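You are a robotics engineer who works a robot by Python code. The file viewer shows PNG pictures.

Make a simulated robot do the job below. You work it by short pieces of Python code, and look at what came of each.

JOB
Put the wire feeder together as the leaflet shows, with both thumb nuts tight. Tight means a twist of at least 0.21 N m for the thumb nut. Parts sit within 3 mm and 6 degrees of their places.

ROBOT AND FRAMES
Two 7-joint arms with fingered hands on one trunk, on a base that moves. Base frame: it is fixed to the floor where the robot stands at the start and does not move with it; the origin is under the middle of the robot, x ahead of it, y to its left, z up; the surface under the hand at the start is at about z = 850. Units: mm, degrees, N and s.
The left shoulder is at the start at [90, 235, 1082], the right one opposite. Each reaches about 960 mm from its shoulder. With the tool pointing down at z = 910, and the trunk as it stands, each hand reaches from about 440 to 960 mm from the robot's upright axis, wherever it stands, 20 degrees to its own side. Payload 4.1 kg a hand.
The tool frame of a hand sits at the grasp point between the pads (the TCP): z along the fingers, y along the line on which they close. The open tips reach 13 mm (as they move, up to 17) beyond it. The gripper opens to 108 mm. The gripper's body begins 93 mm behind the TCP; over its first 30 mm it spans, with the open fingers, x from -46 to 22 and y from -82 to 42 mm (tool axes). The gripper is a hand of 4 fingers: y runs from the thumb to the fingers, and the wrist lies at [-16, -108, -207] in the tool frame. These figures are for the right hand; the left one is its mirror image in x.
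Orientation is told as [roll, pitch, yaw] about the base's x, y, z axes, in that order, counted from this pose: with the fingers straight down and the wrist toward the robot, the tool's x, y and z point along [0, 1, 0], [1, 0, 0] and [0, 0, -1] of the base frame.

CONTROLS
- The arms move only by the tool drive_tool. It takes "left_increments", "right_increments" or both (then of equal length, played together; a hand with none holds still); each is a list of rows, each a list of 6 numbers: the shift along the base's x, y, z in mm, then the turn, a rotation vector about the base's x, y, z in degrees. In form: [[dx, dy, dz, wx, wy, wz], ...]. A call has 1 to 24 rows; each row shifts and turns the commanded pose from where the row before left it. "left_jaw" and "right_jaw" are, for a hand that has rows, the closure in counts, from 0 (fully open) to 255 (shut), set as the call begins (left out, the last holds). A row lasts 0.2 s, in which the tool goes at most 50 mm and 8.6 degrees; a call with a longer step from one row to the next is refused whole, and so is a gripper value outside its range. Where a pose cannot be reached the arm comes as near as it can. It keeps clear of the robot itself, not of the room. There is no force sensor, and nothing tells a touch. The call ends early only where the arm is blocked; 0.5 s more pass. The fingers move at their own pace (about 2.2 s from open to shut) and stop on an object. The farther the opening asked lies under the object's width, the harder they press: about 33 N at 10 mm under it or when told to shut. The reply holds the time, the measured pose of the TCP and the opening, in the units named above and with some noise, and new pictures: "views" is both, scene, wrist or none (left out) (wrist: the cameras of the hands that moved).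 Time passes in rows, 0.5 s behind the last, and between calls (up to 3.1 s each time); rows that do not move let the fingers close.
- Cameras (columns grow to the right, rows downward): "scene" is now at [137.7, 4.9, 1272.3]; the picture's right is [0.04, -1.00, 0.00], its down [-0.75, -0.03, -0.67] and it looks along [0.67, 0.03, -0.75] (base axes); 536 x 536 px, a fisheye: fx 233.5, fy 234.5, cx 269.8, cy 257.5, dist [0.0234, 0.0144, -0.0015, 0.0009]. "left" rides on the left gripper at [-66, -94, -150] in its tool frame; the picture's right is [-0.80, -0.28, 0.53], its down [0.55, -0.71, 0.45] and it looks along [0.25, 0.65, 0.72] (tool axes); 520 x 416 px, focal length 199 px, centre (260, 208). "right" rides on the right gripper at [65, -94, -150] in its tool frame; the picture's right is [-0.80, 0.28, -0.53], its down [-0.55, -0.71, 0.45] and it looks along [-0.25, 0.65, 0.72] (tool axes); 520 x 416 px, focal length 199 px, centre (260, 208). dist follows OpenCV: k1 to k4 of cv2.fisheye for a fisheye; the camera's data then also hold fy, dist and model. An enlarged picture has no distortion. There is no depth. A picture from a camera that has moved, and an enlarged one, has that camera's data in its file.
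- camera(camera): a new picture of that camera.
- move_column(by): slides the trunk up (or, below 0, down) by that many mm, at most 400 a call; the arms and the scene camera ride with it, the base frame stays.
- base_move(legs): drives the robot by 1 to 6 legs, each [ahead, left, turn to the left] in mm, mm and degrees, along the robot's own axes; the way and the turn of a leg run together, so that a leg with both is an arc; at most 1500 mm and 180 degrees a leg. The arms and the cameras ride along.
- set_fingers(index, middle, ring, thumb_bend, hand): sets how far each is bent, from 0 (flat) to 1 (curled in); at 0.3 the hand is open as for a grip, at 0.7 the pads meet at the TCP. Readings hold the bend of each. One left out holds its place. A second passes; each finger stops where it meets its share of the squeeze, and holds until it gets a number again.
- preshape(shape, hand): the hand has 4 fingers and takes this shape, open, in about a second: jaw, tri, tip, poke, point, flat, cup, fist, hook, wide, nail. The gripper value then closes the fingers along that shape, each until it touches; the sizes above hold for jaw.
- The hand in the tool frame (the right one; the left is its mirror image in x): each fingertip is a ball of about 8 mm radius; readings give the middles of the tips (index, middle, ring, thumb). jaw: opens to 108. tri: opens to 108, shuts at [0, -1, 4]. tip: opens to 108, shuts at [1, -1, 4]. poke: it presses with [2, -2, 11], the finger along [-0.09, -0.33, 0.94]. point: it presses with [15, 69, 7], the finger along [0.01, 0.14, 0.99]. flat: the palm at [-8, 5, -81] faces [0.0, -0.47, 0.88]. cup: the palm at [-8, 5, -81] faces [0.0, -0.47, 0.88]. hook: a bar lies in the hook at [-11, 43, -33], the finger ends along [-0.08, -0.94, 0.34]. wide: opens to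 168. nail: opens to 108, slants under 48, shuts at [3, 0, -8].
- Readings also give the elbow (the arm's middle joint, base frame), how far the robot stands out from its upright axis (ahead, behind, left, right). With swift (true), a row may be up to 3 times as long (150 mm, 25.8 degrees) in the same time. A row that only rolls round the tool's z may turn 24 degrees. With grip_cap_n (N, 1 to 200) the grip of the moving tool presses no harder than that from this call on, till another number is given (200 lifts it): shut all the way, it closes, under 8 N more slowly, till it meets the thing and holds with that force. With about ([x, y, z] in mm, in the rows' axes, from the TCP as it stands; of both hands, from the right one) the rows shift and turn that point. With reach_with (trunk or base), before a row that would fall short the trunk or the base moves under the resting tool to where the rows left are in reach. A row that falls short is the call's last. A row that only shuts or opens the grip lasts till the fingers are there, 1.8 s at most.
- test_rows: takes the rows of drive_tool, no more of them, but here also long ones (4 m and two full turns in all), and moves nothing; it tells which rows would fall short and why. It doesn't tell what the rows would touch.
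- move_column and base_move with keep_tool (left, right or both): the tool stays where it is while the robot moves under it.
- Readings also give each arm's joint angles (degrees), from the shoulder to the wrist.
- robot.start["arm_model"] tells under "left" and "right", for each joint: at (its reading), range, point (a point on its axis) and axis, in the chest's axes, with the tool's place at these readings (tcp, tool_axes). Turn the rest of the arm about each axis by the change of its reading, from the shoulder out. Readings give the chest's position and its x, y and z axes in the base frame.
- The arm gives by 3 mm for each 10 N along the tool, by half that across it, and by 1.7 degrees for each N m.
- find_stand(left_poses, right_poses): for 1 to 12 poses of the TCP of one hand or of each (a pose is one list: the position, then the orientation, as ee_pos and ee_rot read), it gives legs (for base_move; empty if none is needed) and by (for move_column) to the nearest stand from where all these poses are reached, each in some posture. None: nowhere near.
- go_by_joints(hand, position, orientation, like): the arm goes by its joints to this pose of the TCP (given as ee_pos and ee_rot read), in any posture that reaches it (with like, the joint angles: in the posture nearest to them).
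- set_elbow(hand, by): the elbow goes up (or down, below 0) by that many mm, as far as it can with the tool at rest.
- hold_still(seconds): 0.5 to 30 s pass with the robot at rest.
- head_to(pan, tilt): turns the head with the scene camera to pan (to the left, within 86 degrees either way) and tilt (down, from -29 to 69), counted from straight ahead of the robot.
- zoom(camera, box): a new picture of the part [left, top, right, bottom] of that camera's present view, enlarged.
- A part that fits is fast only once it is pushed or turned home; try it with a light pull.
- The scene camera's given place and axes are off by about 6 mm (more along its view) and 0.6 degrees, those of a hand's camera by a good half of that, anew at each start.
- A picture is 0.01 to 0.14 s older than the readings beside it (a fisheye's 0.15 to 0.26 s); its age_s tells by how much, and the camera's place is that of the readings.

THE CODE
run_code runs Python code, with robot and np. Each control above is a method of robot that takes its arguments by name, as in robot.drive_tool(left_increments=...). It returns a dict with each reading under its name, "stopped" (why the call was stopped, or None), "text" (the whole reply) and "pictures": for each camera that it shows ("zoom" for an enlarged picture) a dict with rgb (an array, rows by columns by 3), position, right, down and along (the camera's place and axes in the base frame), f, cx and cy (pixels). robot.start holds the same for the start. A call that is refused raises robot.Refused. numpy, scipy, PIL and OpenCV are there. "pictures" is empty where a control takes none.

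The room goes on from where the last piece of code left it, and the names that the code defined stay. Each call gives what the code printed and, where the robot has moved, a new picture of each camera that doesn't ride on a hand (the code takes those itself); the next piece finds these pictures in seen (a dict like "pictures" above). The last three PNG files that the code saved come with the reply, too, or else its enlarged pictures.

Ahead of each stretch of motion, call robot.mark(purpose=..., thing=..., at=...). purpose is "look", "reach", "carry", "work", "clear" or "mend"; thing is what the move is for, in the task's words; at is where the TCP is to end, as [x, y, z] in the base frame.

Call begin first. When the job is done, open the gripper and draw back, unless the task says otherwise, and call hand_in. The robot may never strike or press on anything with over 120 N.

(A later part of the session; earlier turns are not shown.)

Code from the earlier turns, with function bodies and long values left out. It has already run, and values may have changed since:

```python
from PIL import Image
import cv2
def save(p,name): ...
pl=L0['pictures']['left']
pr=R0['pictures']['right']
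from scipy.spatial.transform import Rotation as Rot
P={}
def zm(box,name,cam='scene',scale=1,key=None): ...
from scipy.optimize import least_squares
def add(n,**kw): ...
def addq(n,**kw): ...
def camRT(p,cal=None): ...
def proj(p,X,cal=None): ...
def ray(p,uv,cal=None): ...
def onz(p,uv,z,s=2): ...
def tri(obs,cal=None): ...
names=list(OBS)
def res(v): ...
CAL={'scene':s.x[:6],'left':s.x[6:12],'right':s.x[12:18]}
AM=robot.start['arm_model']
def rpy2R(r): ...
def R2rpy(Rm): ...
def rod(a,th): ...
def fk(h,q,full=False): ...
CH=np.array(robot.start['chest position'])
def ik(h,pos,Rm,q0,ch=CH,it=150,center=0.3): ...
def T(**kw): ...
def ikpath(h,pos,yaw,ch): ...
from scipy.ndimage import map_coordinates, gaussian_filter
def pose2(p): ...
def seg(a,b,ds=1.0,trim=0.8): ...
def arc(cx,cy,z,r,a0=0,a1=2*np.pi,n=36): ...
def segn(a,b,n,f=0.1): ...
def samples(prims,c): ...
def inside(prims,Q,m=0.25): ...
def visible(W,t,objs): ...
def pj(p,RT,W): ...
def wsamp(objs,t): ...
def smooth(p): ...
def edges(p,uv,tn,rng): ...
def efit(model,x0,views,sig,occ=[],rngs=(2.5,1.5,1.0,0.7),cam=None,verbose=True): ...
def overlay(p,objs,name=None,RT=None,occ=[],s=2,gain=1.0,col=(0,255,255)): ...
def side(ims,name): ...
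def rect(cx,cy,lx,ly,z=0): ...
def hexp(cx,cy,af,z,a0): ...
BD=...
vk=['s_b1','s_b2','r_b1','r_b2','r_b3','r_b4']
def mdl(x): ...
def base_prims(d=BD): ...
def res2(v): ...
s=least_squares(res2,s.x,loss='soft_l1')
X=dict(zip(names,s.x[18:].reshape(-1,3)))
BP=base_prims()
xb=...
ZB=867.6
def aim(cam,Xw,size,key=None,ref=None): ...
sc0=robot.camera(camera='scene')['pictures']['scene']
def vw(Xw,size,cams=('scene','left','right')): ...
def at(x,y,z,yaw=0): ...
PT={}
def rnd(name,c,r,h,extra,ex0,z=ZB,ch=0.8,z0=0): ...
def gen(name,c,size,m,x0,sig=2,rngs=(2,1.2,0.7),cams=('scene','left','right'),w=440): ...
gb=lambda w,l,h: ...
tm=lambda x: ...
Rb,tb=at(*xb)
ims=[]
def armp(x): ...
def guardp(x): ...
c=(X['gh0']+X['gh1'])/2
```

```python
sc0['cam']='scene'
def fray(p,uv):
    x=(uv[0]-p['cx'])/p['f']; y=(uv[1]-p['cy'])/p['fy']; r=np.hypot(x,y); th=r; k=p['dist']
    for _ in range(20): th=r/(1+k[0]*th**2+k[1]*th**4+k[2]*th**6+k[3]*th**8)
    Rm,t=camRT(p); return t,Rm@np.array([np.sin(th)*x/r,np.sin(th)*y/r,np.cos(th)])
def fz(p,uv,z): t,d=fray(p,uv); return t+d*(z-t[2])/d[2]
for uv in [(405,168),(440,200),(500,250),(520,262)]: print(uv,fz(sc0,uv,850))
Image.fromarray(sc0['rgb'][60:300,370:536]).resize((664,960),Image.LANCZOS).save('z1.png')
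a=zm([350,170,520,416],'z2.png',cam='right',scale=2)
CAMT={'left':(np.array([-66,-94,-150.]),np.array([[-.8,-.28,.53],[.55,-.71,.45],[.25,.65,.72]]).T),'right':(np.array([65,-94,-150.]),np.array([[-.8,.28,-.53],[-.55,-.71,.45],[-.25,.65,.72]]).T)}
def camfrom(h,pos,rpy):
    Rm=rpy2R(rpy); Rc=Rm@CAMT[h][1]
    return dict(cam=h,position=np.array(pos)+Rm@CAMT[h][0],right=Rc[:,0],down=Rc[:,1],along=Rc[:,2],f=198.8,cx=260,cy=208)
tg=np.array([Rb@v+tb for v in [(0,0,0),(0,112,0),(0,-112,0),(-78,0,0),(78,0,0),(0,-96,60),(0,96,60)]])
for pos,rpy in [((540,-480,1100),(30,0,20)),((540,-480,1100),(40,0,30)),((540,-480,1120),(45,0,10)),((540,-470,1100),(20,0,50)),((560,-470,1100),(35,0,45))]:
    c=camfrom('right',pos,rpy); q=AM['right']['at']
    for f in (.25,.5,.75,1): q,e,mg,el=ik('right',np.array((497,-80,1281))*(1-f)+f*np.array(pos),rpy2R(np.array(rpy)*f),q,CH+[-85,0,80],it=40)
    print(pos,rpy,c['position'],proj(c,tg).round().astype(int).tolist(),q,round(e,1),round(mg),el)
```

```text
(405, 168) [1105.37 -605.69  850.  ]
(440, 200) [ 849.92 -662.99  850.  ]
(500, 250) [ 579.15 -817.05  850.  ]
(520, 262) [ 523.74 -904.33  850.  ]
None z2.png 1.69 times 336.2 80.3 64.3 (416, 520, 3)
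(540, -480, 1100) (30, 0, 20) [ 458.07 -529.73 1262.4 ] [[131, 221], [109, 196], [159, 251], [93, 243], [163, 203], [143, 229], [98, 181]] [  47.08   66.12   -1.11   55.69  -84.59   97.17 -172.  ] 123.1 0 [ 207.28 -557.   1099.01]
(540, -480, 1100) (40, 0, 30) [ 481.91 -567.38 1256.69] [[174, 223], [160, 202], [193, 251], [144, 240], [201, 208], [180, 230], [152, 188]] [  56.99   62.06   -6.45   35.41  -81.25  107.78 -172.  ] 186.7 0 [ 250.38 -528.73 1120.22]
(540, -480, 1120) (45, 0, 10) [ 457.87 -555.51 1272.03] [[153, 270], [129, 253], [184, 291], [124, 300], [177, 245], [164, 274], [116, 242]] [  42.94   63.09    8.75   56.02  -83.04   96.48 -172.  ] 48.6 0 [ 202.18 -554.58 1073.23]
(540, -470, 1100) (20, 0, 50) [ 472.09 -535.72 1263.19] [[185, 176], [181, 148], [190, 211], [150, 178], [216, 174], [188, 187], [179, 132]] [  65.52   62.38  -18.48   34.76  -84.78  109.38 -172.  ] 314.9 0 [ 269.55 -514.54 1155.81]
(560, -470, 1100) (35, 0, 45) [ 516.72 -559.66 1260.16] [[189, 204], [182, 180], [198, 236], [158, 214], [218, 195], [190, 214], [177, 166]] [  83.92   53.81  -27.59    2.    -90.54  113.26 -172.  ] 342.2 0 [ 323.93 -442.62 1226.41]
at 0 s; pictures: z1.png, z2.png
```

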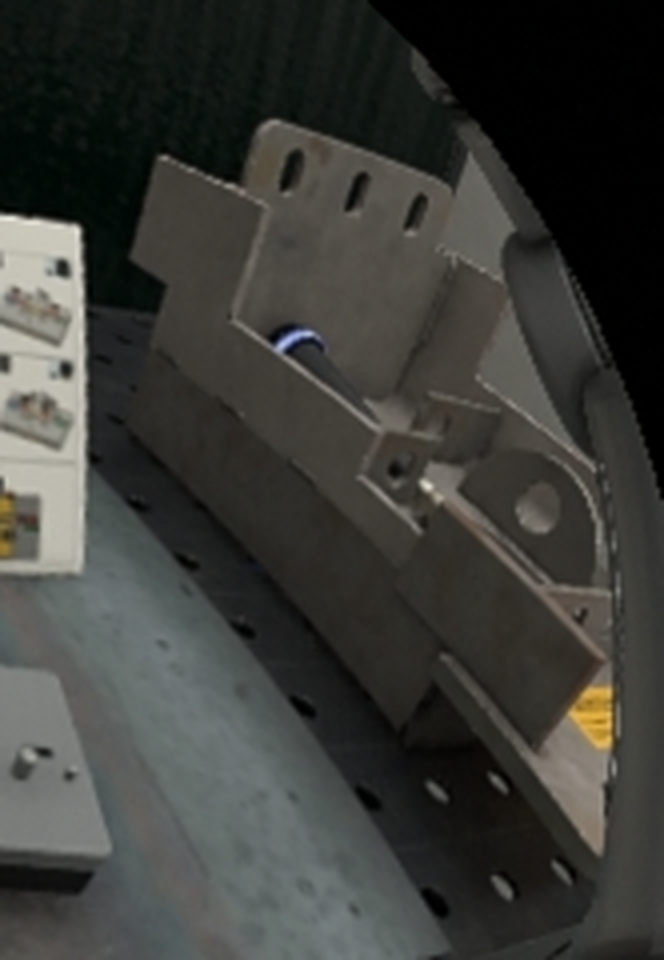

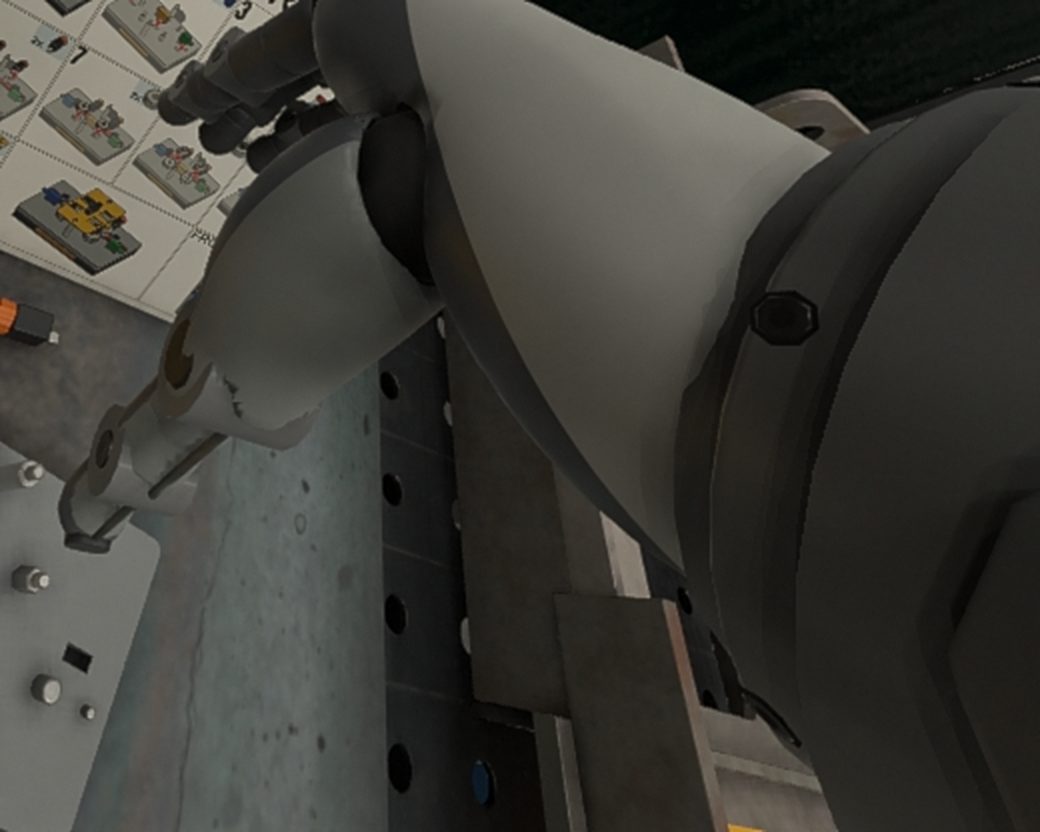

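```python
out=[]
for pos in [(540,-450,1060),(600,-450,1060),(480,-450,1060),(600,-460,1140)]:
  for rpy in [(30,0,0),(40,0,-15),(50,0,-20),(30,20,0),(45,20,-10),(45,-20,-10),(30,-20,10),(55,0,-35)]:
    c=camfrom('right',pos,rpy); q=AM['right']['at']; uv=proj(c,tg)
    if uv[:,0].max()>235 or uv[:,0].min()<15 or uv[:,1].min()<15 or uv[:,1].max()>400: continue
    for f in (.33,.66,1): q,e,mg,el=ik('right',np.array((497,-80,1281))*(1-f)+f*np.array(pos),rpy2R(np.array(rpy)*f),q,CH+[-85,0,80],it=30)
    if e<1: print(pos,rpy,c['position'].round(),uv[[0,1,2]].round().astype(int).tolist(),q.round(),round(mg),el.round())
```

```text
(540, -450, 1060) (30, 20, 0) [ 507. -469. 1245.] [[109, 232], [64, 213], [159, 253]] [  57.   81.  -43.   65.  -68.   81. -168.] 4 [ 175. -580. 1174.]
(540, -450, 1060) (45, 20, -10) [ 494. -503. 1235.] [[139, 284], [99, 279], [186, 290]] [  43.   84.  -35.   71.  -58.   69. -156.] 16 [ 132. -599. 1156.]
(600, -450, 1060) (45, 20, -10) [ 554. -503. 1235.] [[130, 318], [88, 310], [179, 327]] [  54.   75.  -39.   57.  -64.   74. -159.] 13 [ 197. -569. 1143.]
(480, -450, 1060) (30, 20, 0) [ 447. -469. 1245.] [[125, 204], [82, 187], [173, 222]] [  47.   91.  -40.   79.  -62.   76. -166.] 6 [ 112. -603. 1195.]
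(480, -450, 1060) (45, 20, -10) [ 434. -503. 1235.] [[147, 254], [109, 251], [192, 257]] [  31.   96.  -34.   84.  -47.   60. -159.] 13 [  66. -613. 1199.]
(600, -460, 1140) (45, 20, -10) [ 554. -513. 1315.] [[156, 316], [119, 309], [199, 323]] [  65.   77.  -44.   51.  -62.   81. -158.] 14 [ 209. -560. 1189.]
at 0 s; pictures: none, as the robot has not moved
```

```python
def tri2(rs):
    A=np.zeros((3,3));b=np.zeros(3)
    for t,d in rs: d=d/np.linalg.norm(d); M=np.eye(3)-np.outer(d,d); A+=M;b+=M@t
    return np.linalg.solve(A,b)
print('plate top',tri2([fray(sc0,(480,184.25)),ray(a,(334,300))]), 'foot',tri2([fray(sc0,(370+402/4,60+732/4)),ray(a,(237,350))]))
q=AM['right']['at']; pos=(530,-445,1030); rpy=(45,20,-10)
for f in (.33,.66,1): q,e,mg,el=ik('right',np.array((497,-80,1281))*(1-f)+f*np.array(pos),rpy2R(np.array(rpy)*f),q,CH+[-85,0,80],it=30)
print(q,e,mg,fk('right',q,True)[2]+CH+[-85,0,80],camfrom('right',pos,rpy)['position'])
src='''
from scipy.spatial.transform import Slerp
S={}; CMD={}
def upd(r):
    for k,v in r.items():
        if k not in('pictures','text'): S[k]=v
    if r.get('stopped'): print('STOPPED:',r['stopped'])
    return r
def sync(h): CMD[h]=(np.array(S[h+'_ee_pos'],float),rpy2R(S[h+'_ee_rot']))
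def rep(h='left'):
    print(f"t={S['time_s']} pos",np.array(S[h+'_ee_pos']),'rot',np.array(S[h+'_ee_rot']),'open',S[h+'_opening'],'| off cmd',np.array(S[h+'_ee_pos'])-CMD[h][0],Rot.from_matrix(rpy2R(S[h+'_ee_rot'])@CMD[h][1].T).as_rotvec(degrees=True))
def plan(h,wps,v=40,w=8.0,start=None,n=None,ease=True,rad=25):
    """wps: (pos,[r,p,y]) with yaw counted on without wrapping; corners rounded"""
    p0,R0_=start or CMD[h]; e0=R2rpy(R0_)
    if h=='left' and e0[2]>125: e0[2]-=360
    Q=[np.r_[p0,e0]]+[np.r_[np.array(p,float),np.array(e if np.ndim(e) else [0,0,e],float)] for p,e in wps]
    D=[Q[0]]
    for i in range(1,len(Q)-1):
        a,b,c=Q[i-1],Q[i],Q[i+1]; la=np.linalg.norm(b[:3]-a[:3])+1e-9; lc=np.linalg.norm(c[:3]-b[:3])+1e-9
        A=b+(a-b)*min(0.45,rad/la); C=b+(c-b)*min(0.45,rad/lc)
        D+=[(1-t)**2*A+2*t*(1-t)*b+t*t*C for t in np.linspace(0,1,9)]
    D=np.array(D+[Q[-1]]); dd=np.diff(D,axis=0)
    cost=np.maximum(np.linalg.norm(dd[:,:3],axis=1)/v,np.linalg.norm(dd[:,3:],axis=1)/w)+1e-9; cs=np.r_[0,np.cumsum(cost)]
    N=n or max(1,int(np.ceil(cs[-1]+(1.0 if ease and cs[-1]>1.5 else 0))))
    wt=np.ones(N)
    if ease and N>2: wt[0]=0.55; wt[-1]=0.45
    s=np.r_[0,np.cumsum(wt)]/wt.sum()*cs[-1]; Z=np.array([np.interp(s,cs,D[:,k]) for k in range(6)]).T
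    Rs=[R0_]+[rpy2R(z[3:]) for z in Z[1:]]
    return [[*map(float,Z[i+1,:3]-Z[i,:3]),*map(float,Rot.from_matrix(Rs[i+1]@Rs[i].T).as_rotvec(degrees=True))] for i in range(N)]
def advance(h,rows):
    p,Rm=CMD[h]
    for r in rows: p=p+np.array(r[:3]); Rm=Rot.from_rotvec(r[3:],degrees=True).as_matrix()@Rm
    CMD[h]=(p,Rm)
def run(rows,h='left',jaw=None,cap=None,quiet=False,**kw):
    for i in range(0,len(rows),24):
        a={h+'_increments':rows[i:i+24],**kw}
        if jaw is not None and i==0: a[h+'_jaw']=int(jaw)
        if cap is not None and i==0: a['grip_cap_n']=cap
        r=upd(robot.drive_tool(**a)); advance(h,rows[i:i+24])
        if r.get('stopped') or np.linalg.norm(np.array(S[h+'_ee_pos'])-CMD[h][0])>15: print(r['text']); rep(h); raise RuntimeError('move fell short')
    if not quiet: rep(h)
    return r
def go(wps,h='left',jaw=None,cap=None,quiet=False,**kw): return run(plan(h,wps,**kw),h,jaw,cap,quiet)
def test(wps,h='left',**kw):
    rows=plan(h,wps,**kw)
    if len(rows)>24: rows=plan(h,wps,**{**kw,'n':24,'ease':False})
    print(len(rows),robot.test_rows(**{h+'_increments':rows})['text'])
Z6=[0.]*6
'''
open('lib2.py','w').write(src); exec(src); upd(robot.start); sync('left'); sync('right')
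```

```text
plate top [ 671.63 -627.3  1037.86] foot [ 593.72 -647.76  857.53]
[  37.1    84.31  -32.55   74.69  -58.26   65.31 -156.12] 3.5435671966071484e-13 15.87755316413012 [[ -14.5  -166.   1148.2 ]
 [  -1.44 -238.32 1152.41]
 [  25.55 -349.93 1149.63]
 [ 119.04 -602.99 1144.74]
 [ 223.5  -637.83 1148.05]
 [ 447.88 -590.79 1193.71]
 [ 473.48 -563.75 1153.23]] [ 483.78 -497.88 1205.01]
at 0 s; pictures: none, as the robot has not moved
```

```python
robot.mark(purpose='reach',thing='green guide',at=[351,125,880])
r=upd(robot.base_move(legs=[[-85,0,0]])); print(r['text'])
r=upd(robot.move_column(by=80))
r=upd(robot.preshape(shape='tri',hand='left')); print(r['text'])
sync('left'); sync('right')
test([((351,150,1010),-154)],w=7.5)
test([((530,-445,1030),(45,20,-10))],h='right')
```

```text
time_s: 1.7
left_ee_pos: [475.6, 375.9, 1176.4]
left_ee_rot: [-0.2, 0.2, 0.0]
left_opening: 107.5
left_shape: jaw
left_bend: [0.3, 0.3, 0.3, 0.3]
left_fingertips: [[-9.3, 61.1, 4.3], [9.9, 61.7, 4.1], [28.2, 61.9, -0.1], [6.9, -61.2, 1.8]]
left_joint angles: [68.5, 78.4, -16.0, 115.8, 85.5, -107.4, 48.6]
left_elbow: [196.8, 562.3, 1139.1]
right_ee_pos: [498.5, -80.3, 1199.8]
right_ee_rot: [-0.1, 0.2, 0.0]
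right_opening: 107.8
right_shape: jaw
right_bend: [0.3, 0.3, 0.3, 0.3]
right_fingertips: [[8.7, 60.7, 4.2], [-10.3, 62.3, 3.4], [-28.5, 62.2, 0.1], [-6.2, -60.9, 2.0]]
right_joint angles: [106.6, 51.8, -51.3, 88.5, -100.1, 104.4, -122.7]
right_elbow: [316.9, -389.3, 1260.9]
trunk travel left (down, up): [-575.0, 365.0]
robot x, y, heading: [-85.8, -2.2, 0.2]
stands out: [666.0, 289.0, 647.0, 465.0]
chest position: [-81.1, 2.1, 1068.0]
chest axes: [[1.0, 0.0001, -0.0046], [-0.0001, 1.0, -0.0011], [0.0046, 0.0011, 1.0]]
head pan, tilt: [2.4, 48.0]
time_s: 4.1
left_ee_pos: [473.9, 376.6, 1255.5]
left_ee_rot: [-0.2, 0.1, 0.0]
left_opening: 105.4
left_shape: tri
left_bend: [0.3, 0.3, 0.94, 0.31]
left_fingertips: [[-10.4, 61.2, 4.6], [9.9, 61.7, 4.1], [28.5, -7.1, -58.2], [6.9, -61.2, 1.8]]
left_joint angles: [68.3, 78.4, -15.7, 116.0, 85.5, -107.4, 48.7]
left_elbow: [198.5, 563.1, 1218.2]
right_ee_pos: [497.0, -79.5, 1279.9]
right_ee_rot: [-0.1, 0.1, 0.0]
right_opening: 107.8
right_shape: jaw
right_bend: [0.3, 0.3, 0.3, 0.3]
right_fingertips: [[8.7, 60.7, 4.2], [-10.3, 62.3, 3.4], [-28.5, 62.2, 0.1], [-6.2, -60.9, 2.0]]
right_joint angles: [106.5, 51.8, -51.2, 88.8, -100.1, 104.5, -122.5]
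right_elbow: [314.7, -387.1, 1340.6]
trunk travel left (down, up): [-655.0, 285.0]
robot x, y, heading: [-85.7, -2.2, 0.2]
stands out: [664.0, 289.0, 647.0, 465.0]
chest position: [-81.4, 1.0, 1148.1]
chest axes: [[1.0, 0.0, -0.0039], [0.0, 1.0, -0.0011], [0.0039, 0.0011, 1.0]]
head pan, tilt: [2.4, 48.0]
22 every row is in reach
left fingertips at the last pose, as now bent (base frame): [[290.0, 130.0, 1007.0], [298.0, 112.0, 1007.0], [368.0, 127.0, 1070.0], [407.0, 169.0, 1009.0]]
13 every row is in reach
right fingertips at the last pose, as now bent (base frame): [[589.0, -448.0, 1014.0], [583.0, -461.0, 1001.0], [577.0, -475.0, 991.0], [470.0, -440.0, 1046.0]]
at 4 s; pictures: scene
```

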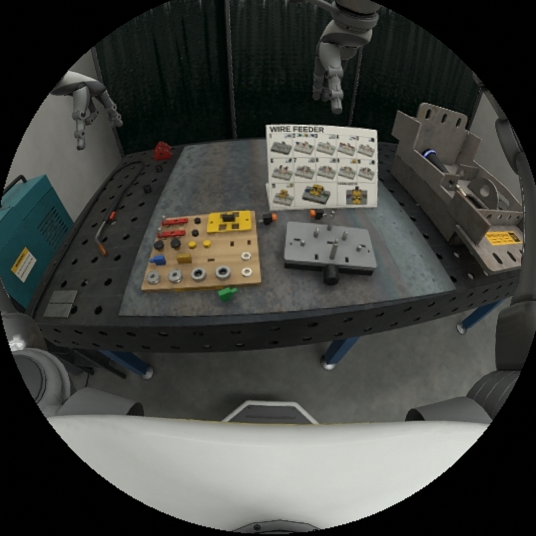

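```python
lr=plan('left',[((400,190,1060),-115),((351.5,125.3,935),-154.2)],w=7.5,rad=60)
rr=plan('right',[((530,-445,1030),(45,20,-10))],n=len(lr))
print(len(lr)); t=robot.test_rows(left_increments=lr,right_increments=rr); print(t['text'])
if 'short' not in t['text']:
    r=upd(robot.drive_tool(left_increments=lr,right_increments=rr,left_jaw=165)); advance('left',lr); advance('right',rr); print(r['text']); rep('left'); rep('right')
    pL=robot.camera(camera='left')['pictures']['left']; pR=robot.camera(camera='right')['pictures']['right']
    Image.fromarray(pL['rgb']).resize((1040,832),Image.LANCZOS).save('z1.png'); Image.fromarray(pR['rgb']).resize((1040,832),Image.LANCZOS).save('z2.png')
```

```text
22
every row is in reach
left fingertips at the last pose, as now bent (base frame): [[291.0, 106.0, 933.0], [299.0, 88.0, 933.0], [370.0, 102.0, 995.0], [408.0, 144.0, 935.0]]
right fingertips at the last pose, as now bent (base frame): [[589.0, -447.0, 1014.0], [583.0, -460.0, 1001.0], [577.0, -475.0, 991.0], [470.0, -439.0, 1046.0]]
time_s: 9.7
left_ee_pos: [350.3, 123.0, 938.1]
left_ee_rot: [0.0, 0.2, -154.2]
left_opening: 38.1
left_shape: tri
left_bend: [0.56, 0.56, 0.95, 0.56]
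left_fingertips: [[-8.1, 26.2, 4.4], [9.9, 26.1, 4.4], [27.3, -7.8, -59.9], [1.8, -27.9, 3.4]]
left_joint angles: [57.1, 47.5, -40.0, 122.8, 119.8, -100.6, -64.9]
left_elbow: [304.1, 455.2, 1052.2]
right_ee_pos: [529.3, -445.4, 1030.1]
right_ee_rot: [44.9, 20.1, -10.0]
right_opening: 107.8
right_shape: jaw
right_bend: [0.3, 0.3, 0.3, 0.3]
right_fingertips: [[8.7, 60.7, 4.2], [-10.3, 62.3, 3.4], [-28.5, 62.2, 0.1], [-6.2, -60.9, 2.0]]
right_joint angles: [38.3, 86.6, -36.2, 76.0, -55.2, 63.2, -157.1]
right_elbow: [112.7, -605.9, 1157.1]
left joints allow a turn about the tool's z of: [130.0, -70.0]
right joints allow a turn about the tool's z of: [100.0, -10.0]
trunk travel left (down, up): [-655.0, 285.0]
robot x, y, heading: [-85.7, -2.2, 0.2]
stands out: [695.0, 289.0, 531.0, 699.0]
chest position: [-80.3, -1.6, 1150.1]
chest axes: [[1.0, 0.0, -0.0036], [0.0, 1.0, 0.0012], [0.0036, -0.0012, 1.0]]
head pan, tilt: [2.4, 48.0]
t=9.7 pos [350.3 123.  938.1] rot [   0.     0.2 -154.2] open 38.1 | off cmd [-1.2 -2.3  3.1] [ 0.09 -0.18  0.  ]
t=9.7 pos [ 529.3 -445.4 1030.1] rot [ 44.9  20.1 -10. ] open 107.8 | off cmd [-0.7 -0.4  0.1] [-0.08  0.11  0.03]
at 10 s; pictures: scene, z1.png, z2.png
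```

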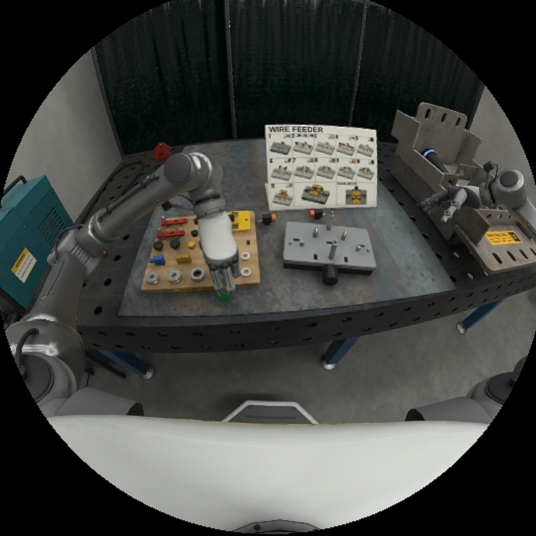

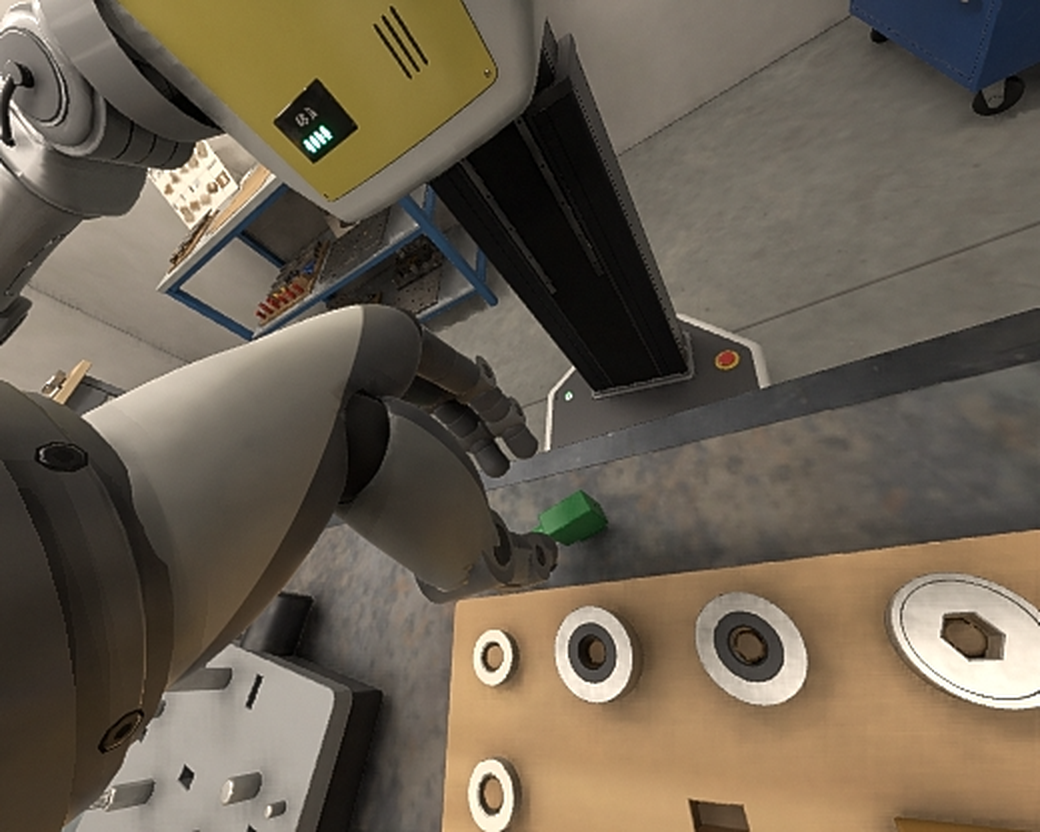

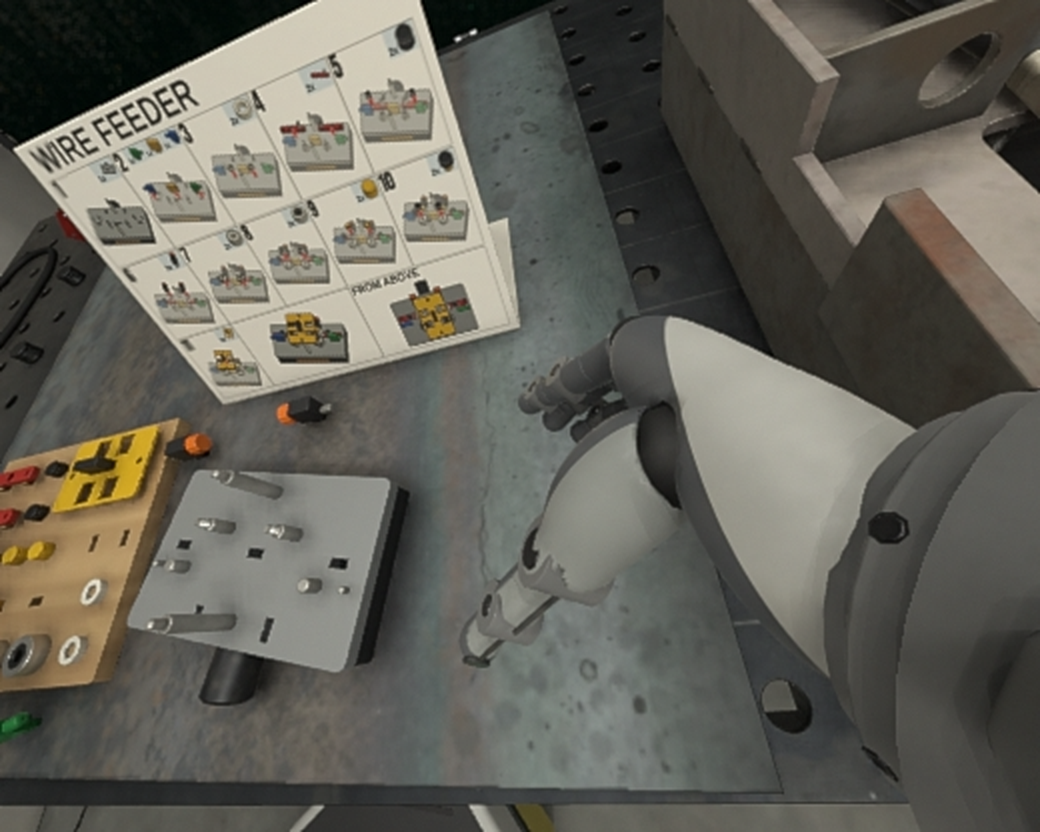

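```python
def cylp(r,h,ch=0.8,z0=0,fl='stf'): return [('cyl',0,0,r,z0,h,fl,ch)]
PR={'ring':cylp(13.1,7.8)+[('circ',0,0,7.8,7.13)],'capK':cylp(11.05,14),'capY':cylp(11.05,13.6),'nut':cylp(15.6,25.8,z0=13)+[('cyl',0,0,9.3,0,13,'sb')],
 'drv':cylp(19.35,16)+[hexp(0,0,13.3,16,30)],'prs':cylp(19.45,16.1)+[('circ',0,0,16.1,12.03)],
 'guide':gb(13.7,29.5,28)+[('box',-4,4,-9,9,-9,0)],'brass':gb(13.5,39.6,28.2)+[('box',-4,4,-9,9,-9,0)],'ten':gb(19.2,29.8,26.5)+[('box',-4,4,-9,9,-9,0)],
 'arm':[q for q in armp([6.4,3.6,5,33.4,9.75,41.8,52]) ],'guard':guardp([4.54,12.7,39,21.9,29.1,28.1,48.1,69.8])+[('obox',-48,48,-70,70,-3,0)]}
WO={}  # name:(kind,pose6)
for n in ['ring0','ring1','capK0','capK1','capY0','capY1','nut0','nut1','prs0','prs1']: WO[n]=(n[:-1],np.array([*PT[n][:2],ZB,0,0,0]))
for n in ['drv0','drv1']: WO[n]=('drv',np.array([*PT[n][:2],ZB,0,0,7.7]))
WO['blue']=('guide',np.array([*PT['blue'][:2],ZB,0,0,7.7])); WO['brass']=('brass',np.array([*PT['brass'][:2],ZB,0,0,7.7]))
for n in ['armF','armN','guard']: WO[n]=('arm' if n[0]=='a' else 'guard',np.array([*PT[n][:3],0,0,7.65]))
WO['base']=('base',np.array([*xb[:3],0,0,xb[3]])); PR['base']=BP
PR['board']=[('poly',[X[n+str(i)] for i in range(4)]) for n in ('bA','bB')]+[('line',X['bG0'],X['bG3']),('line',X['bG3'],X['bG2'])]
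WO['board']=('board',np.zeros(6))
def objs(ns): return [(PR[WO[n][0]],pose2(WO[n][1])) for n in ns]
def shots(cam,targets):
    ref=robot.camera(camera=cam)['pictures'][cam]; return [aim(cam,c,sz,ref=ref) for c,sz in targets]
def localize(V,ob,occ=[],rngs=(5,3,1.5,0.8),pivot=None,sig=(3,3,3,.4,.4,.4),x0=np.zeros(6)):
    RT0=camRT(V[0]); pv=RT0[1] if pivot is None else np.array(pivot,float)
    def cam(x,i,p):
        D=Rot.from_rotvec(np.radians(x[3:])).as_matrix(); return D@RT0[0],pv+D@(RT0[1]-pv)+x[:3]
    cache={}
    x=efit(lambda x:ob,x0,V,sig,occ=occ,rngs=rngs,cam=cam)
    for p in V: p['RT']=cam(x,0,p)
    return x
def B(v,u,z=0): Rb,tb=pose2(WO['base'][1]); return Rb@np.array([v,u,z],float)+tb
for k in range(3): print(robot.camera(camera='left')['pictures']['left']['position'])
VL=shots('left',[((424,78,875),110),((410,170,880),130),((393,290,880),140),((470,130,870),150),(B(-30,80),130)])
xl=localize(VL,objs(['ring0','ring1','prs0','prs1','drv0','drv1','board','base']),pivot=(400,150,880)); print(xl,efit.sd)
VR=shots('right',[(B(0,-70),170),(B(0,60),190),((620,155,880),200),((440,110,880),200)])
xr=localize(VR,objs(['ring0','ring1','prs1','guard','board','base','capY1','capK1']),pivot=B(0,0)); print(xr,efit.sd)
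VS=shots('scene',[(B(0,-65),170),(B(0,65),170),((420,300,880),200),((580,320,880),200)])
xs=localize(VS,objs(['drv0','drv1','blue','brass','armF','armN','base','capY0','capK1','nut0','nut1']),pivot=B(0,0)); print(xs,efit.sd)
allo=objs(list(WO))
side([overlay(VL[1],allo,s=1),overlay(VL[4],allo,s=1)],'z1.png'); side([overlay(VR[0],allo,s=1),overlay(VR[3],allo,s=1)],'z2.png'); side([overlay(VS[0],allo,s=1),overlay(VS[2],allo,s=1)],'z3.png')
```

```text
[ 405.2  223.  1087.7]
[ 405.2  223.  1087.7]
[ 405.2  223.  1087.7]
   fit: ['23pts med 0.21', '32pts med 0.20', '85pts med 0.24', '58pts med 0.17', '49pts med 0.18']
[-0.56 -0.29 -1.11 -0.25 -0.83  0.15] [0.05 0.1  0.24 0.04 0.15 0.03]
   fit: ['196pts med 0.09', '389pts med 0.08', '351pts med 0.12', '364pts med 0.18']
[-0.02 -1.78 -1.28  0.02  0.3   0.27] [0.02 0.12 0.11 0.01 0.02 0.01]
   fit: ['263pts med 0.10', '270pts med 0.07', '371pts med 0.18', '360pts med 0.09']
[ 0.16 -0.71 -0.49  0.01  0.    0.02] [0.08 0.03 0.08 0.01 0.03 0.01]
at 10 s; pictures: z1.png, z2.png, z3.png
```

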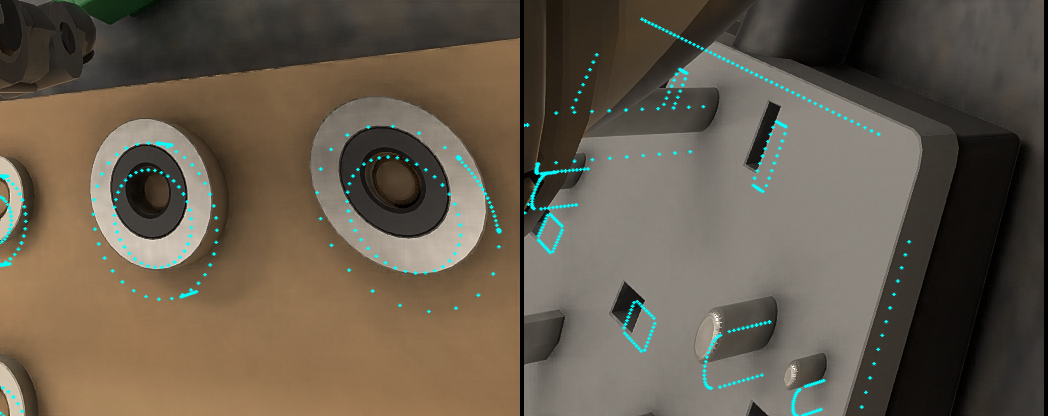

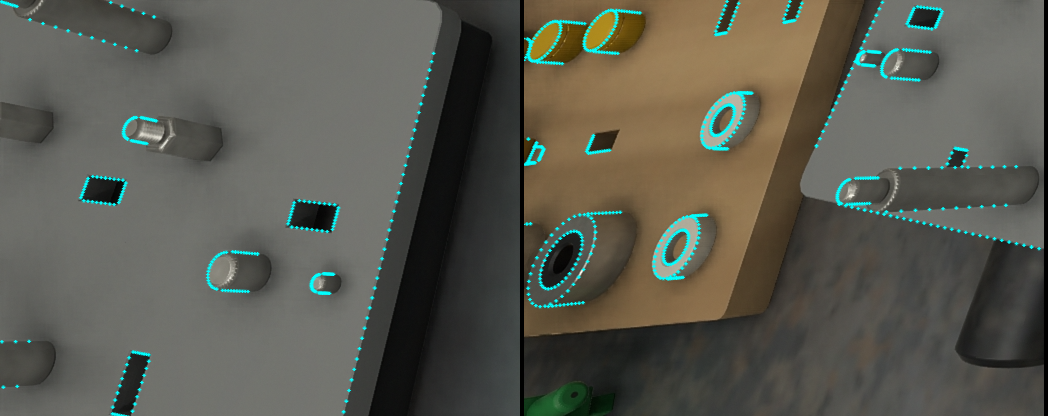

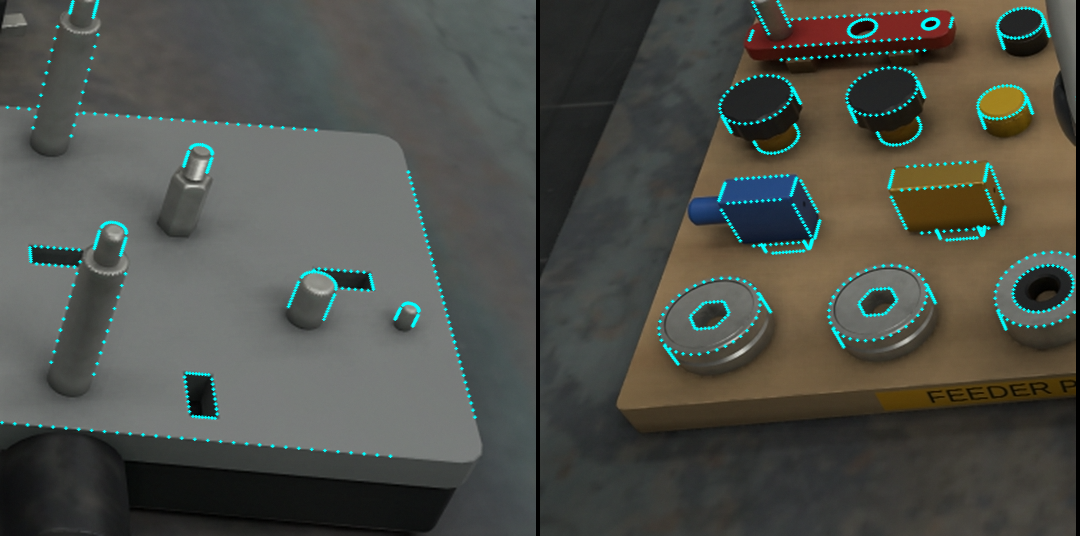

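```python
src='''
def gradim(p):
    if 'gx' not in p:
        im=gaussian_filter(np.sqrt(p['rgb'].astype(np.float32))*16,(1.5,1.5,0)); p['gy'],p['gx']=np.gradient(im,axis=(0,1))
    return p['gx'],p['gy']
def coarse(V,ob,shifts,occ=[],RTs=None,blur=True):
    """score of the model shifted by each of shifts"""
    sc=np.zeros(len(shifts))
    for i,p in enumerate(V):
        RT=RTs[i] if RTs else (p.get('RT') or camRT(p)); W,D=wsamp(ob,RT[1]); uv=pj(p,RT,W); H,Wd=p['rgb'].shape[:2]
        v=(uv[:,0]>4)&(uv[:,0]<Wd-4)&(uv[:,1]>4)&(uv[:,1]<H-4)&(((W-RT[1])@RT[0])[:,2]>10)
        if not v.any(): continue
        v[v]=visible(W[v],RT[1],ob+occ+p.get('occ',[])); W=W[v];D=D[v];uv=uv[v]
        if not len(W): continue
        tn=pj(p,RT,W+.1*D)-uv; tn/=np.linalg.norm(tn,axis=1)[:,None]+1e-9; gx,gy=gradim(p)
        U=pj(p,RT,(W[None]+shifts[:,None]).reshape(-1,3)).reshape(len(shifts),-1,2)
        iu=np.clip(U[...,0].astype(int),0,Wd-1); iv=np.clip(U[...,1].astype(int),0,H-1)
        g=np.linalg.norm(-gx[iv,iu]*tn[None,:,1,None]+gy[iv,iu]*tn[None,:,0,None],axis=-1); g2=np.linalg.norm(gx[iv,iu]*tn[None,:,0,None]+gy[iv,iu]*tn[None,:,1,None],axis=-1)
        sc+=np.sqrt(np.clip(g-g2,0,8)).sum(1)
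    return sc
def grid(rx,ry,rz,st=0.7): return np.array(np.meshgrid(*[np.arange(-r,r+1e-6,st) if r else [0.] for r in (rx,ry,rz)])).reshape(3,-1).T
def localize(V,ob,occ=[],rngs=(2,1.2,0.7),pivot=None,sig=(3,3,3,.4,.4,.4),search=6,verbose=True):
    RT0=camRT(V[0]); pv=RT0[1] if pivot is None else np.array(pivot,float); x0=np.zeros(6)
    if search:
        G=grid(search,search,0); x0[:3]=-G[coarse(V,ob,G,occ,[RT0]*len(V)).argmax()]
    def cam(x,i,p):
        D=Rot.from_rotvec(np.radians(x[3:])).as_matrix(); return D@RT0[0],pv+D@(RT0[1]-pv)+x[:3]
    x=efit(lambda x:ob,x0,V,sig,occ=occ,rngs=rngs,cam=cam,verbose=verbose)
    for p in V: p['RT']=cam(x,0,p)
    return x
'''
open('lib3.py','w').write(src); exec(src)
xl=localize(VL,objs(['ring0','ring1','prs0','prs1','drv0','drv1','board','base']),pivot=(400,150,880),search=12,rngs=(3,2,1.2,.7)); print(xl,efit.sd)
side([overlay(VL[1],allo,s=1),overlay(VL[4],allo,s=1)],'z1.png')
SAMP=[(pl,camRT(pl)),(pr,camRT(pr)),(sc0,camRT(sc0)),(VL[0],VL[0]['RT']),(VR[0],VR[0]['RT']),(VS[0],VS[0]['RT'])]
def nomRT(p): return camRT(p,{p['cam']:np.zeros(6)})
def solvecal(SAMP,piv=np.array([500,50,890.])):
    def rs(v):
        cal={'scene':v[:6],'left':v[6:12],'right':v[12:18]}; D=Rot.from_rotvec(np.radians(v[21:24])).as_matrix()
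        r=[v[:6]/[3.5,3.5,5,.4,.4,.4],v[6:12]/[2.2,2.2,3,.25,.25,.25],v[12:18]/[2.2,2.2,3,.25,.25,.25],v[21:24]/0.3]
        for p,(Rm,t) in SAMP:
            Rc,tc=camRT(p,cal); Rw=D@Rm; tw=piv+D@(t-piv)+v[18:21]
            r+=[(tc-tw)/0.8,Rot.from_matrix(Rc@Rw.T).as_rotvec(degrees=True)/0.13]
        return np.concatenate(r)
    s=least_squares(rs,np.zeros(24)); print(s.x.reshape(4,6)); print('sd',np.sqrt(np.diag(np.linalg.inv(s.jac.T@s.jac)))[6:12],np.sqrt(np.diag(np.linalg.inv(s.jac.T@s.jac)))[18:]); print(s.fun[21:].reshape(-1,6)*[.8,.8,.8,.13,.13,.13]); return s.x
v=solvecal(SAMP)
```

```text
fit: ['102pts med 0.17', '160pts med 0.13', '281pts med 0.12', '226pts med 0.17', '124pts med 0.05']
[ 6.14  0.77 -1.43  0.39 -0.06 -0.05] [0.02 0.03 0.09 0.03 0.07 0.01]
[[-3.57  2.28 -6.3  -0.09  0.53  0.25]
 [ 1.33  0.33 -0.72 -0.03  0.27 -0.08]
 [-0.38 -0.89 -6.7  -0.17  0.05 -0.06]
 [-3.54 -0.28  2.49 -0.17  0.08 -0.15]]
sd [0.78 0.78 1.02 0.1  0.09 0.1 ] [0.74 0.63 1.12 0.07 0.08 0.09]
[[-0.19  0.24 -0.26  0.02 -0.02 -0.02]
 [ 0.69 -0.37 -0.13 -0.02  0.08 -0.02]
 [ 0.22 -0.32 -0.19  0.02 -0.    0.04]
 [-0.32 -0.03  0.34 -0.05  0.    0.03]
 [-0.39  0.35  0.1   0.01 -0.12 -0.07]
 [-0.01  0.14  0.15  0.01 -0.01  0.02]]
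at 10 s; pictures: z1.png
```

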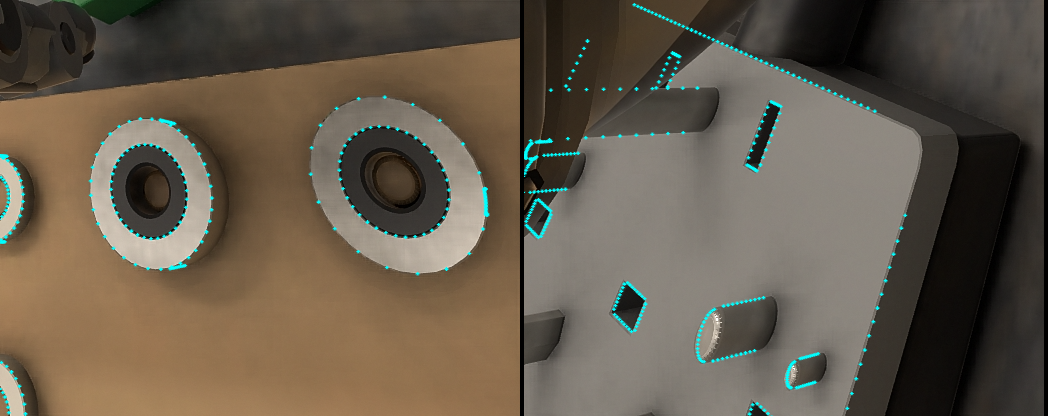

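```python
def toolpose(h='left'): return rpy2R(S[h+'_ee_rot']),np.array(S[h+'_ee_pos'],float)
def drawtips(im,p,RT,tp,s=2,col=(255,255,0)):
    for c in np.array(S['left_fingertips'])[[0,1,3]]:
        w=tp[0]@c+tp[1]; d=w-RT[1]; d/=np.linalg.norm(d); a=np.cross(d,[0.3,0.2,1]); a/=np.linalg.norm(a); b=np.cross(d,a)
        th=np.linspace(0,2*np.pi,30)[:,None]
        for u in pj(p,RT,np.vstack([w+8*(np.cos(th)*a+np.sin(th)*b),w])): cv2.circle(im,(int(u[0]*s),int(u[1]*s)),1,col,-1)
    return im
D=Rot.from_rotvec(np.radians(v[21:24])).as_matrix(); piv=np.array([500,50,890.]); tp=toolpose()
tpm=(D.T@tp[0],piv+D.T@(tp[1]-piv-v[18:21])); print('TCP in model',tpm[1])
a=shots('left',[((352,125,915),110)])[0]; a['RT']=VL[0]['RT']
b=shots('scene',[((352,125,910),130)])[0]; b['RT']=VS[0]['RT']
gm=lambda x:[(PR['guide'],at(x[0],x[1],x[2],x[3]))]
xg=efit(gm,[351.5,125.3,860.5,25.8],[a,P['s_gr']],2,rngs=(2,1.2,.7)); print(xg)
Image.fromarray(drawtips(overlay(a,gm(xg),gain=1.3),a,a['RT'],tpm)).save('z1.png')
Image.fromarray(drawtips(overlay(b,gm(xg),gain=1.5),b,b['RT'],tpm)).save('z2.png')
```

```text
TCP in model [353.6  122.77 935.64]
   fit: ['67pts med 0.13', '66pts med 0.11']
[350.38 124.85 861.65  27.71]
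at 10 s; pictures: z1.png, z2.png
```

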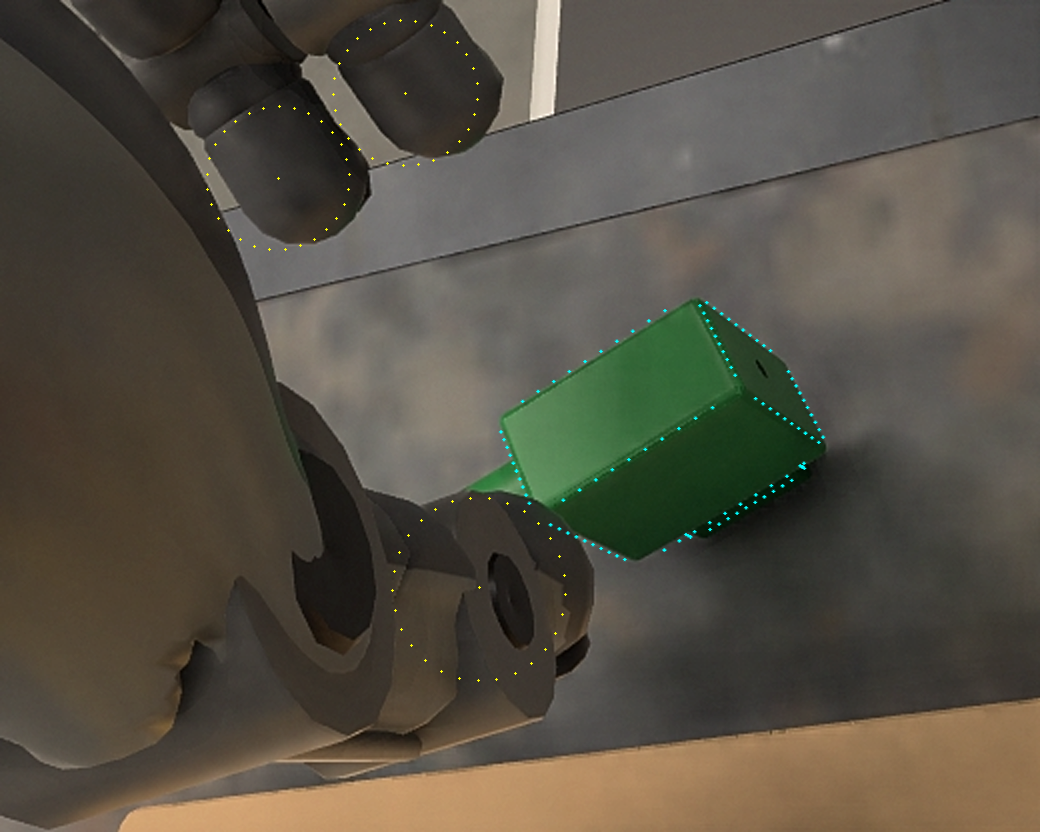

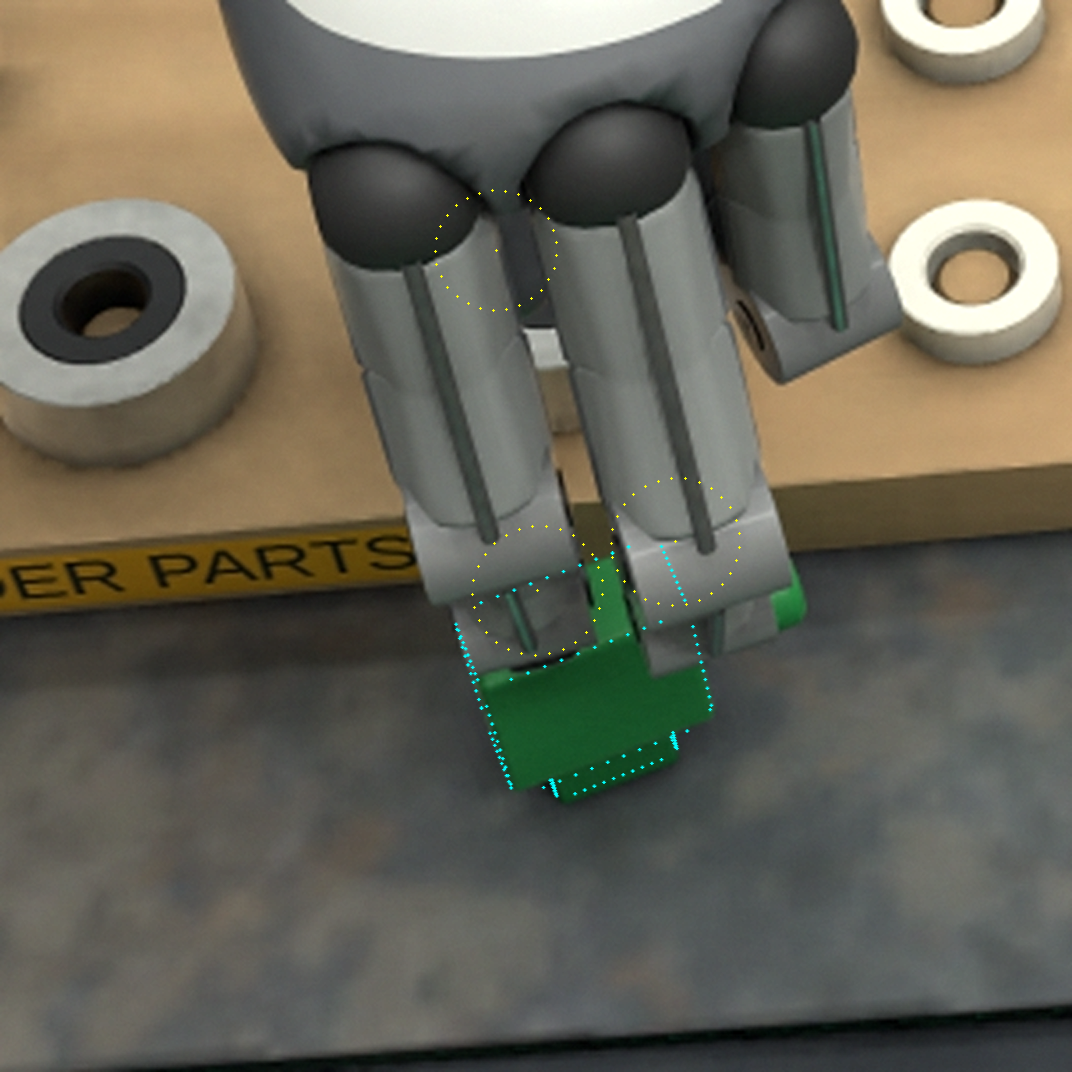

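```python
TIPOBS=[(a,tp,np.array(S['left_fingertips'][0]),np.array([428,85])/2),(a,tp,np.array(S['left_fingertips'][1]),np.array([297,170])/2)]
def solvecal(SAMP,piv=np.array([500,50,890.])):
    def rs(v):
        cal={'scene':v[:6],'left':v[6:12],'right':v[12:18]}; D=Rot.from_rotvec(np.radians(v[21:24])).as_matrix()
        r=[v[:6]/[3.5,3.5,5,.4,.4,.4],v[6:12]/[2.2,2.2,3,.25,.25,.25],v[12:18]/[2.2,2.2,3,.25,.25,.25],v[21:24]/[.08,.08,.3]]
        for i,(p,(Rm,t)) in enumerate(SAMP):
            Rc,tc=camRT(p,cal); Rw=D@Rm; tw=piv+D@(t-piv)+v[18:21]
            r+=[(tc-tw)/0.9,Rot.from_matrix(Rc@Rw.T).as_rotvec(degrees=True)/0.15]
        for p,tp_,c,uv in TIPOBS: r.append((proj(p,tp_[0]@c+tp_[1],cal)-uv)/p['f']*190/0.7)
        return np.concatenate(r)
    s=least_squares(rs,np.zeros(24)); print(s.x.reshape(4,6),s.cost); print(s.fun[21:21+6*len(SAMP)].reshape(-1,6)*[.9,.9,.9,.15,.15,.15],s.fun[21+6*len(SAMP):]*.7); return s.x
v=solvecal(SAMP)
D=Rot.from_rotvec(np.radians(v[21:24])).as_matrix()
print('TCP in model',piv+D.T@(tp[1]-piv-v[18:21]))
cal={'left':v[6:12]}; Rc,tc=camRT(a,cal); HE=(tp[0].T@Rc,tp[0].T@(tc-tp[1])); print(HE)
Rt=a['RT'][0]@HE[0].T; print('TCP by the camera',a['RT'][1]-Rt@HE[1],R2rpy(Rt))
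```

```text
[[-3.08  1.98 -6.12 -0.04  0.42  0.25]
 [ 0.35  0.72 -1.42 -0.13  0.17 -0.1 ]
 [-0.2  -1.4  -6.32 -0.11 -0.02 -0.06]
 [-2.87  0.31  2.98 -0.09  0.03 -0.08]] 12.287882020074104
[[-0.63  1.12 -0.23  0.02  0.05  0.03]
 [ 1.02 -0.25 -0.48 -0.04  0.12 -0.02]
 [ 0.2  -0.43 -0.23  0.02 -0.    0.04]
 [ 0.14 -0.79  0.54 -0.2  -0.    0.08]
 [-0.77  0.11  0.23 -0.01 -0.13 -0.12]
 [ 0.04  0.24  0.17  0.01 -0.    0.02]] [-0.7   0.45 -0.28  0.41]
TCP in model [353.05 122.41 935.17]
(array([[-0.8 ,  0.55,  0.25],
       [-0.28, -0.71,  0.65],
       [ 0.53,  0.45,  0.72]]), array([ -66.38,  -95.  , -149.79]))
TCP by the camera [352.77 123.81 934.28] [  -0.25    0.35 -154.2 ]
at 10 s; pictures: none, as the robot has not moved
```

```python
go([((347.7,127.5,905),-152.7),((347.7,127.5,884.3),-152.7)],jaw=188,v=18)
a=shots('left',[((350,125,880),100)])[0]; Image.fromarray(overlay(a,[],gain=1.3)).save('z1.png')
print(S['left_fingertips'])
r=run([Z6],jaw=255,cap=20); print(r['text'])
a=shots('left',[((350,125,880),100)])[0]; Image.fromarray(overlay(a,[],gain=1.3)).save('z2.png')
```

```text
t=10.9 pos [346.3 125.2 885.1] rot [   0.2   -0.1 -152.7] open 29.9 | off cmd [-1.4 -2.3  0.8] [-0.22 -0.    0.  ]
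[[-9.1, 22.7, 4.7], [9.9, 21.6, 4.2], [27.2, -7.7, -58.8], [1.1, -22.7, 3.3]]
t=12.2 pos [346.5 125.2 885.3] rot [   0.3    0.  -152.7] open 12.5 | off cmd [-1.2 -2.3  1. ] [-0.27 -0.14 -0.  ]
time_s: 12.2
left_ee_pos: [346.5, 125.2, 885.3]
left_ee_rot: [0.3, 0.0, -152.7]
left_opening: 12.5
left_shape: tri
left_bend: [0.68, 0.68, 0.95, 0.64]
left_fingertips: [[-9.1, 10.9, 4.2], [9.0, 11.6, 3.8], [27.0, -8.2, -60.1], [-0.9, -14.2, 2.4]]
left_joint angles: [51.7, 47.0, -42.7, 123.2, 113.2, -98.4, -67.7]
left_elbow: [283.3, 457.7, 1023.5]
right_ee_pos: [529.4, -445.6, 1029.8]
right_ee_rot: [44.9, 20.1, -10.0]
right_opening: 107.8
right_shape: jaw
right_bend: [0.3, 0.3, 0.3, 0.3]
right_fingertips: [[8.7, 60.7, 4.2], [-10.3, 62.3, 3.4], [-28.5, 62.2, 0.1], [-6.2, -60.9, 2.0]]
right_joint angles: [38.3, 86.6, -36.2, 76.0, -55.2, 63.3, -157.1]
right_elbow: [114.5, -604.5, 1158.4]
left joints allow a turn about the tool's z of: [140.0, -70.0]
trunk travel left (down, up): [-655.0, 285.0]
robot x, y, heading: [-85.7, -2.2, 0.2]
stands out: [695.0, 289.0, 536.0, 699.0]
chest position: [-80.2, -1.7, 1150.0]
chest axes: [[1.0, 0.0001, -0.0037], [0.0, 1.0, 0.0013], [0.0037, -0.0013, 1.0]]
head pan, tilt: [2.4, 48.0]
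at 12 s; pictures: scene, z1.png, z2.png
```

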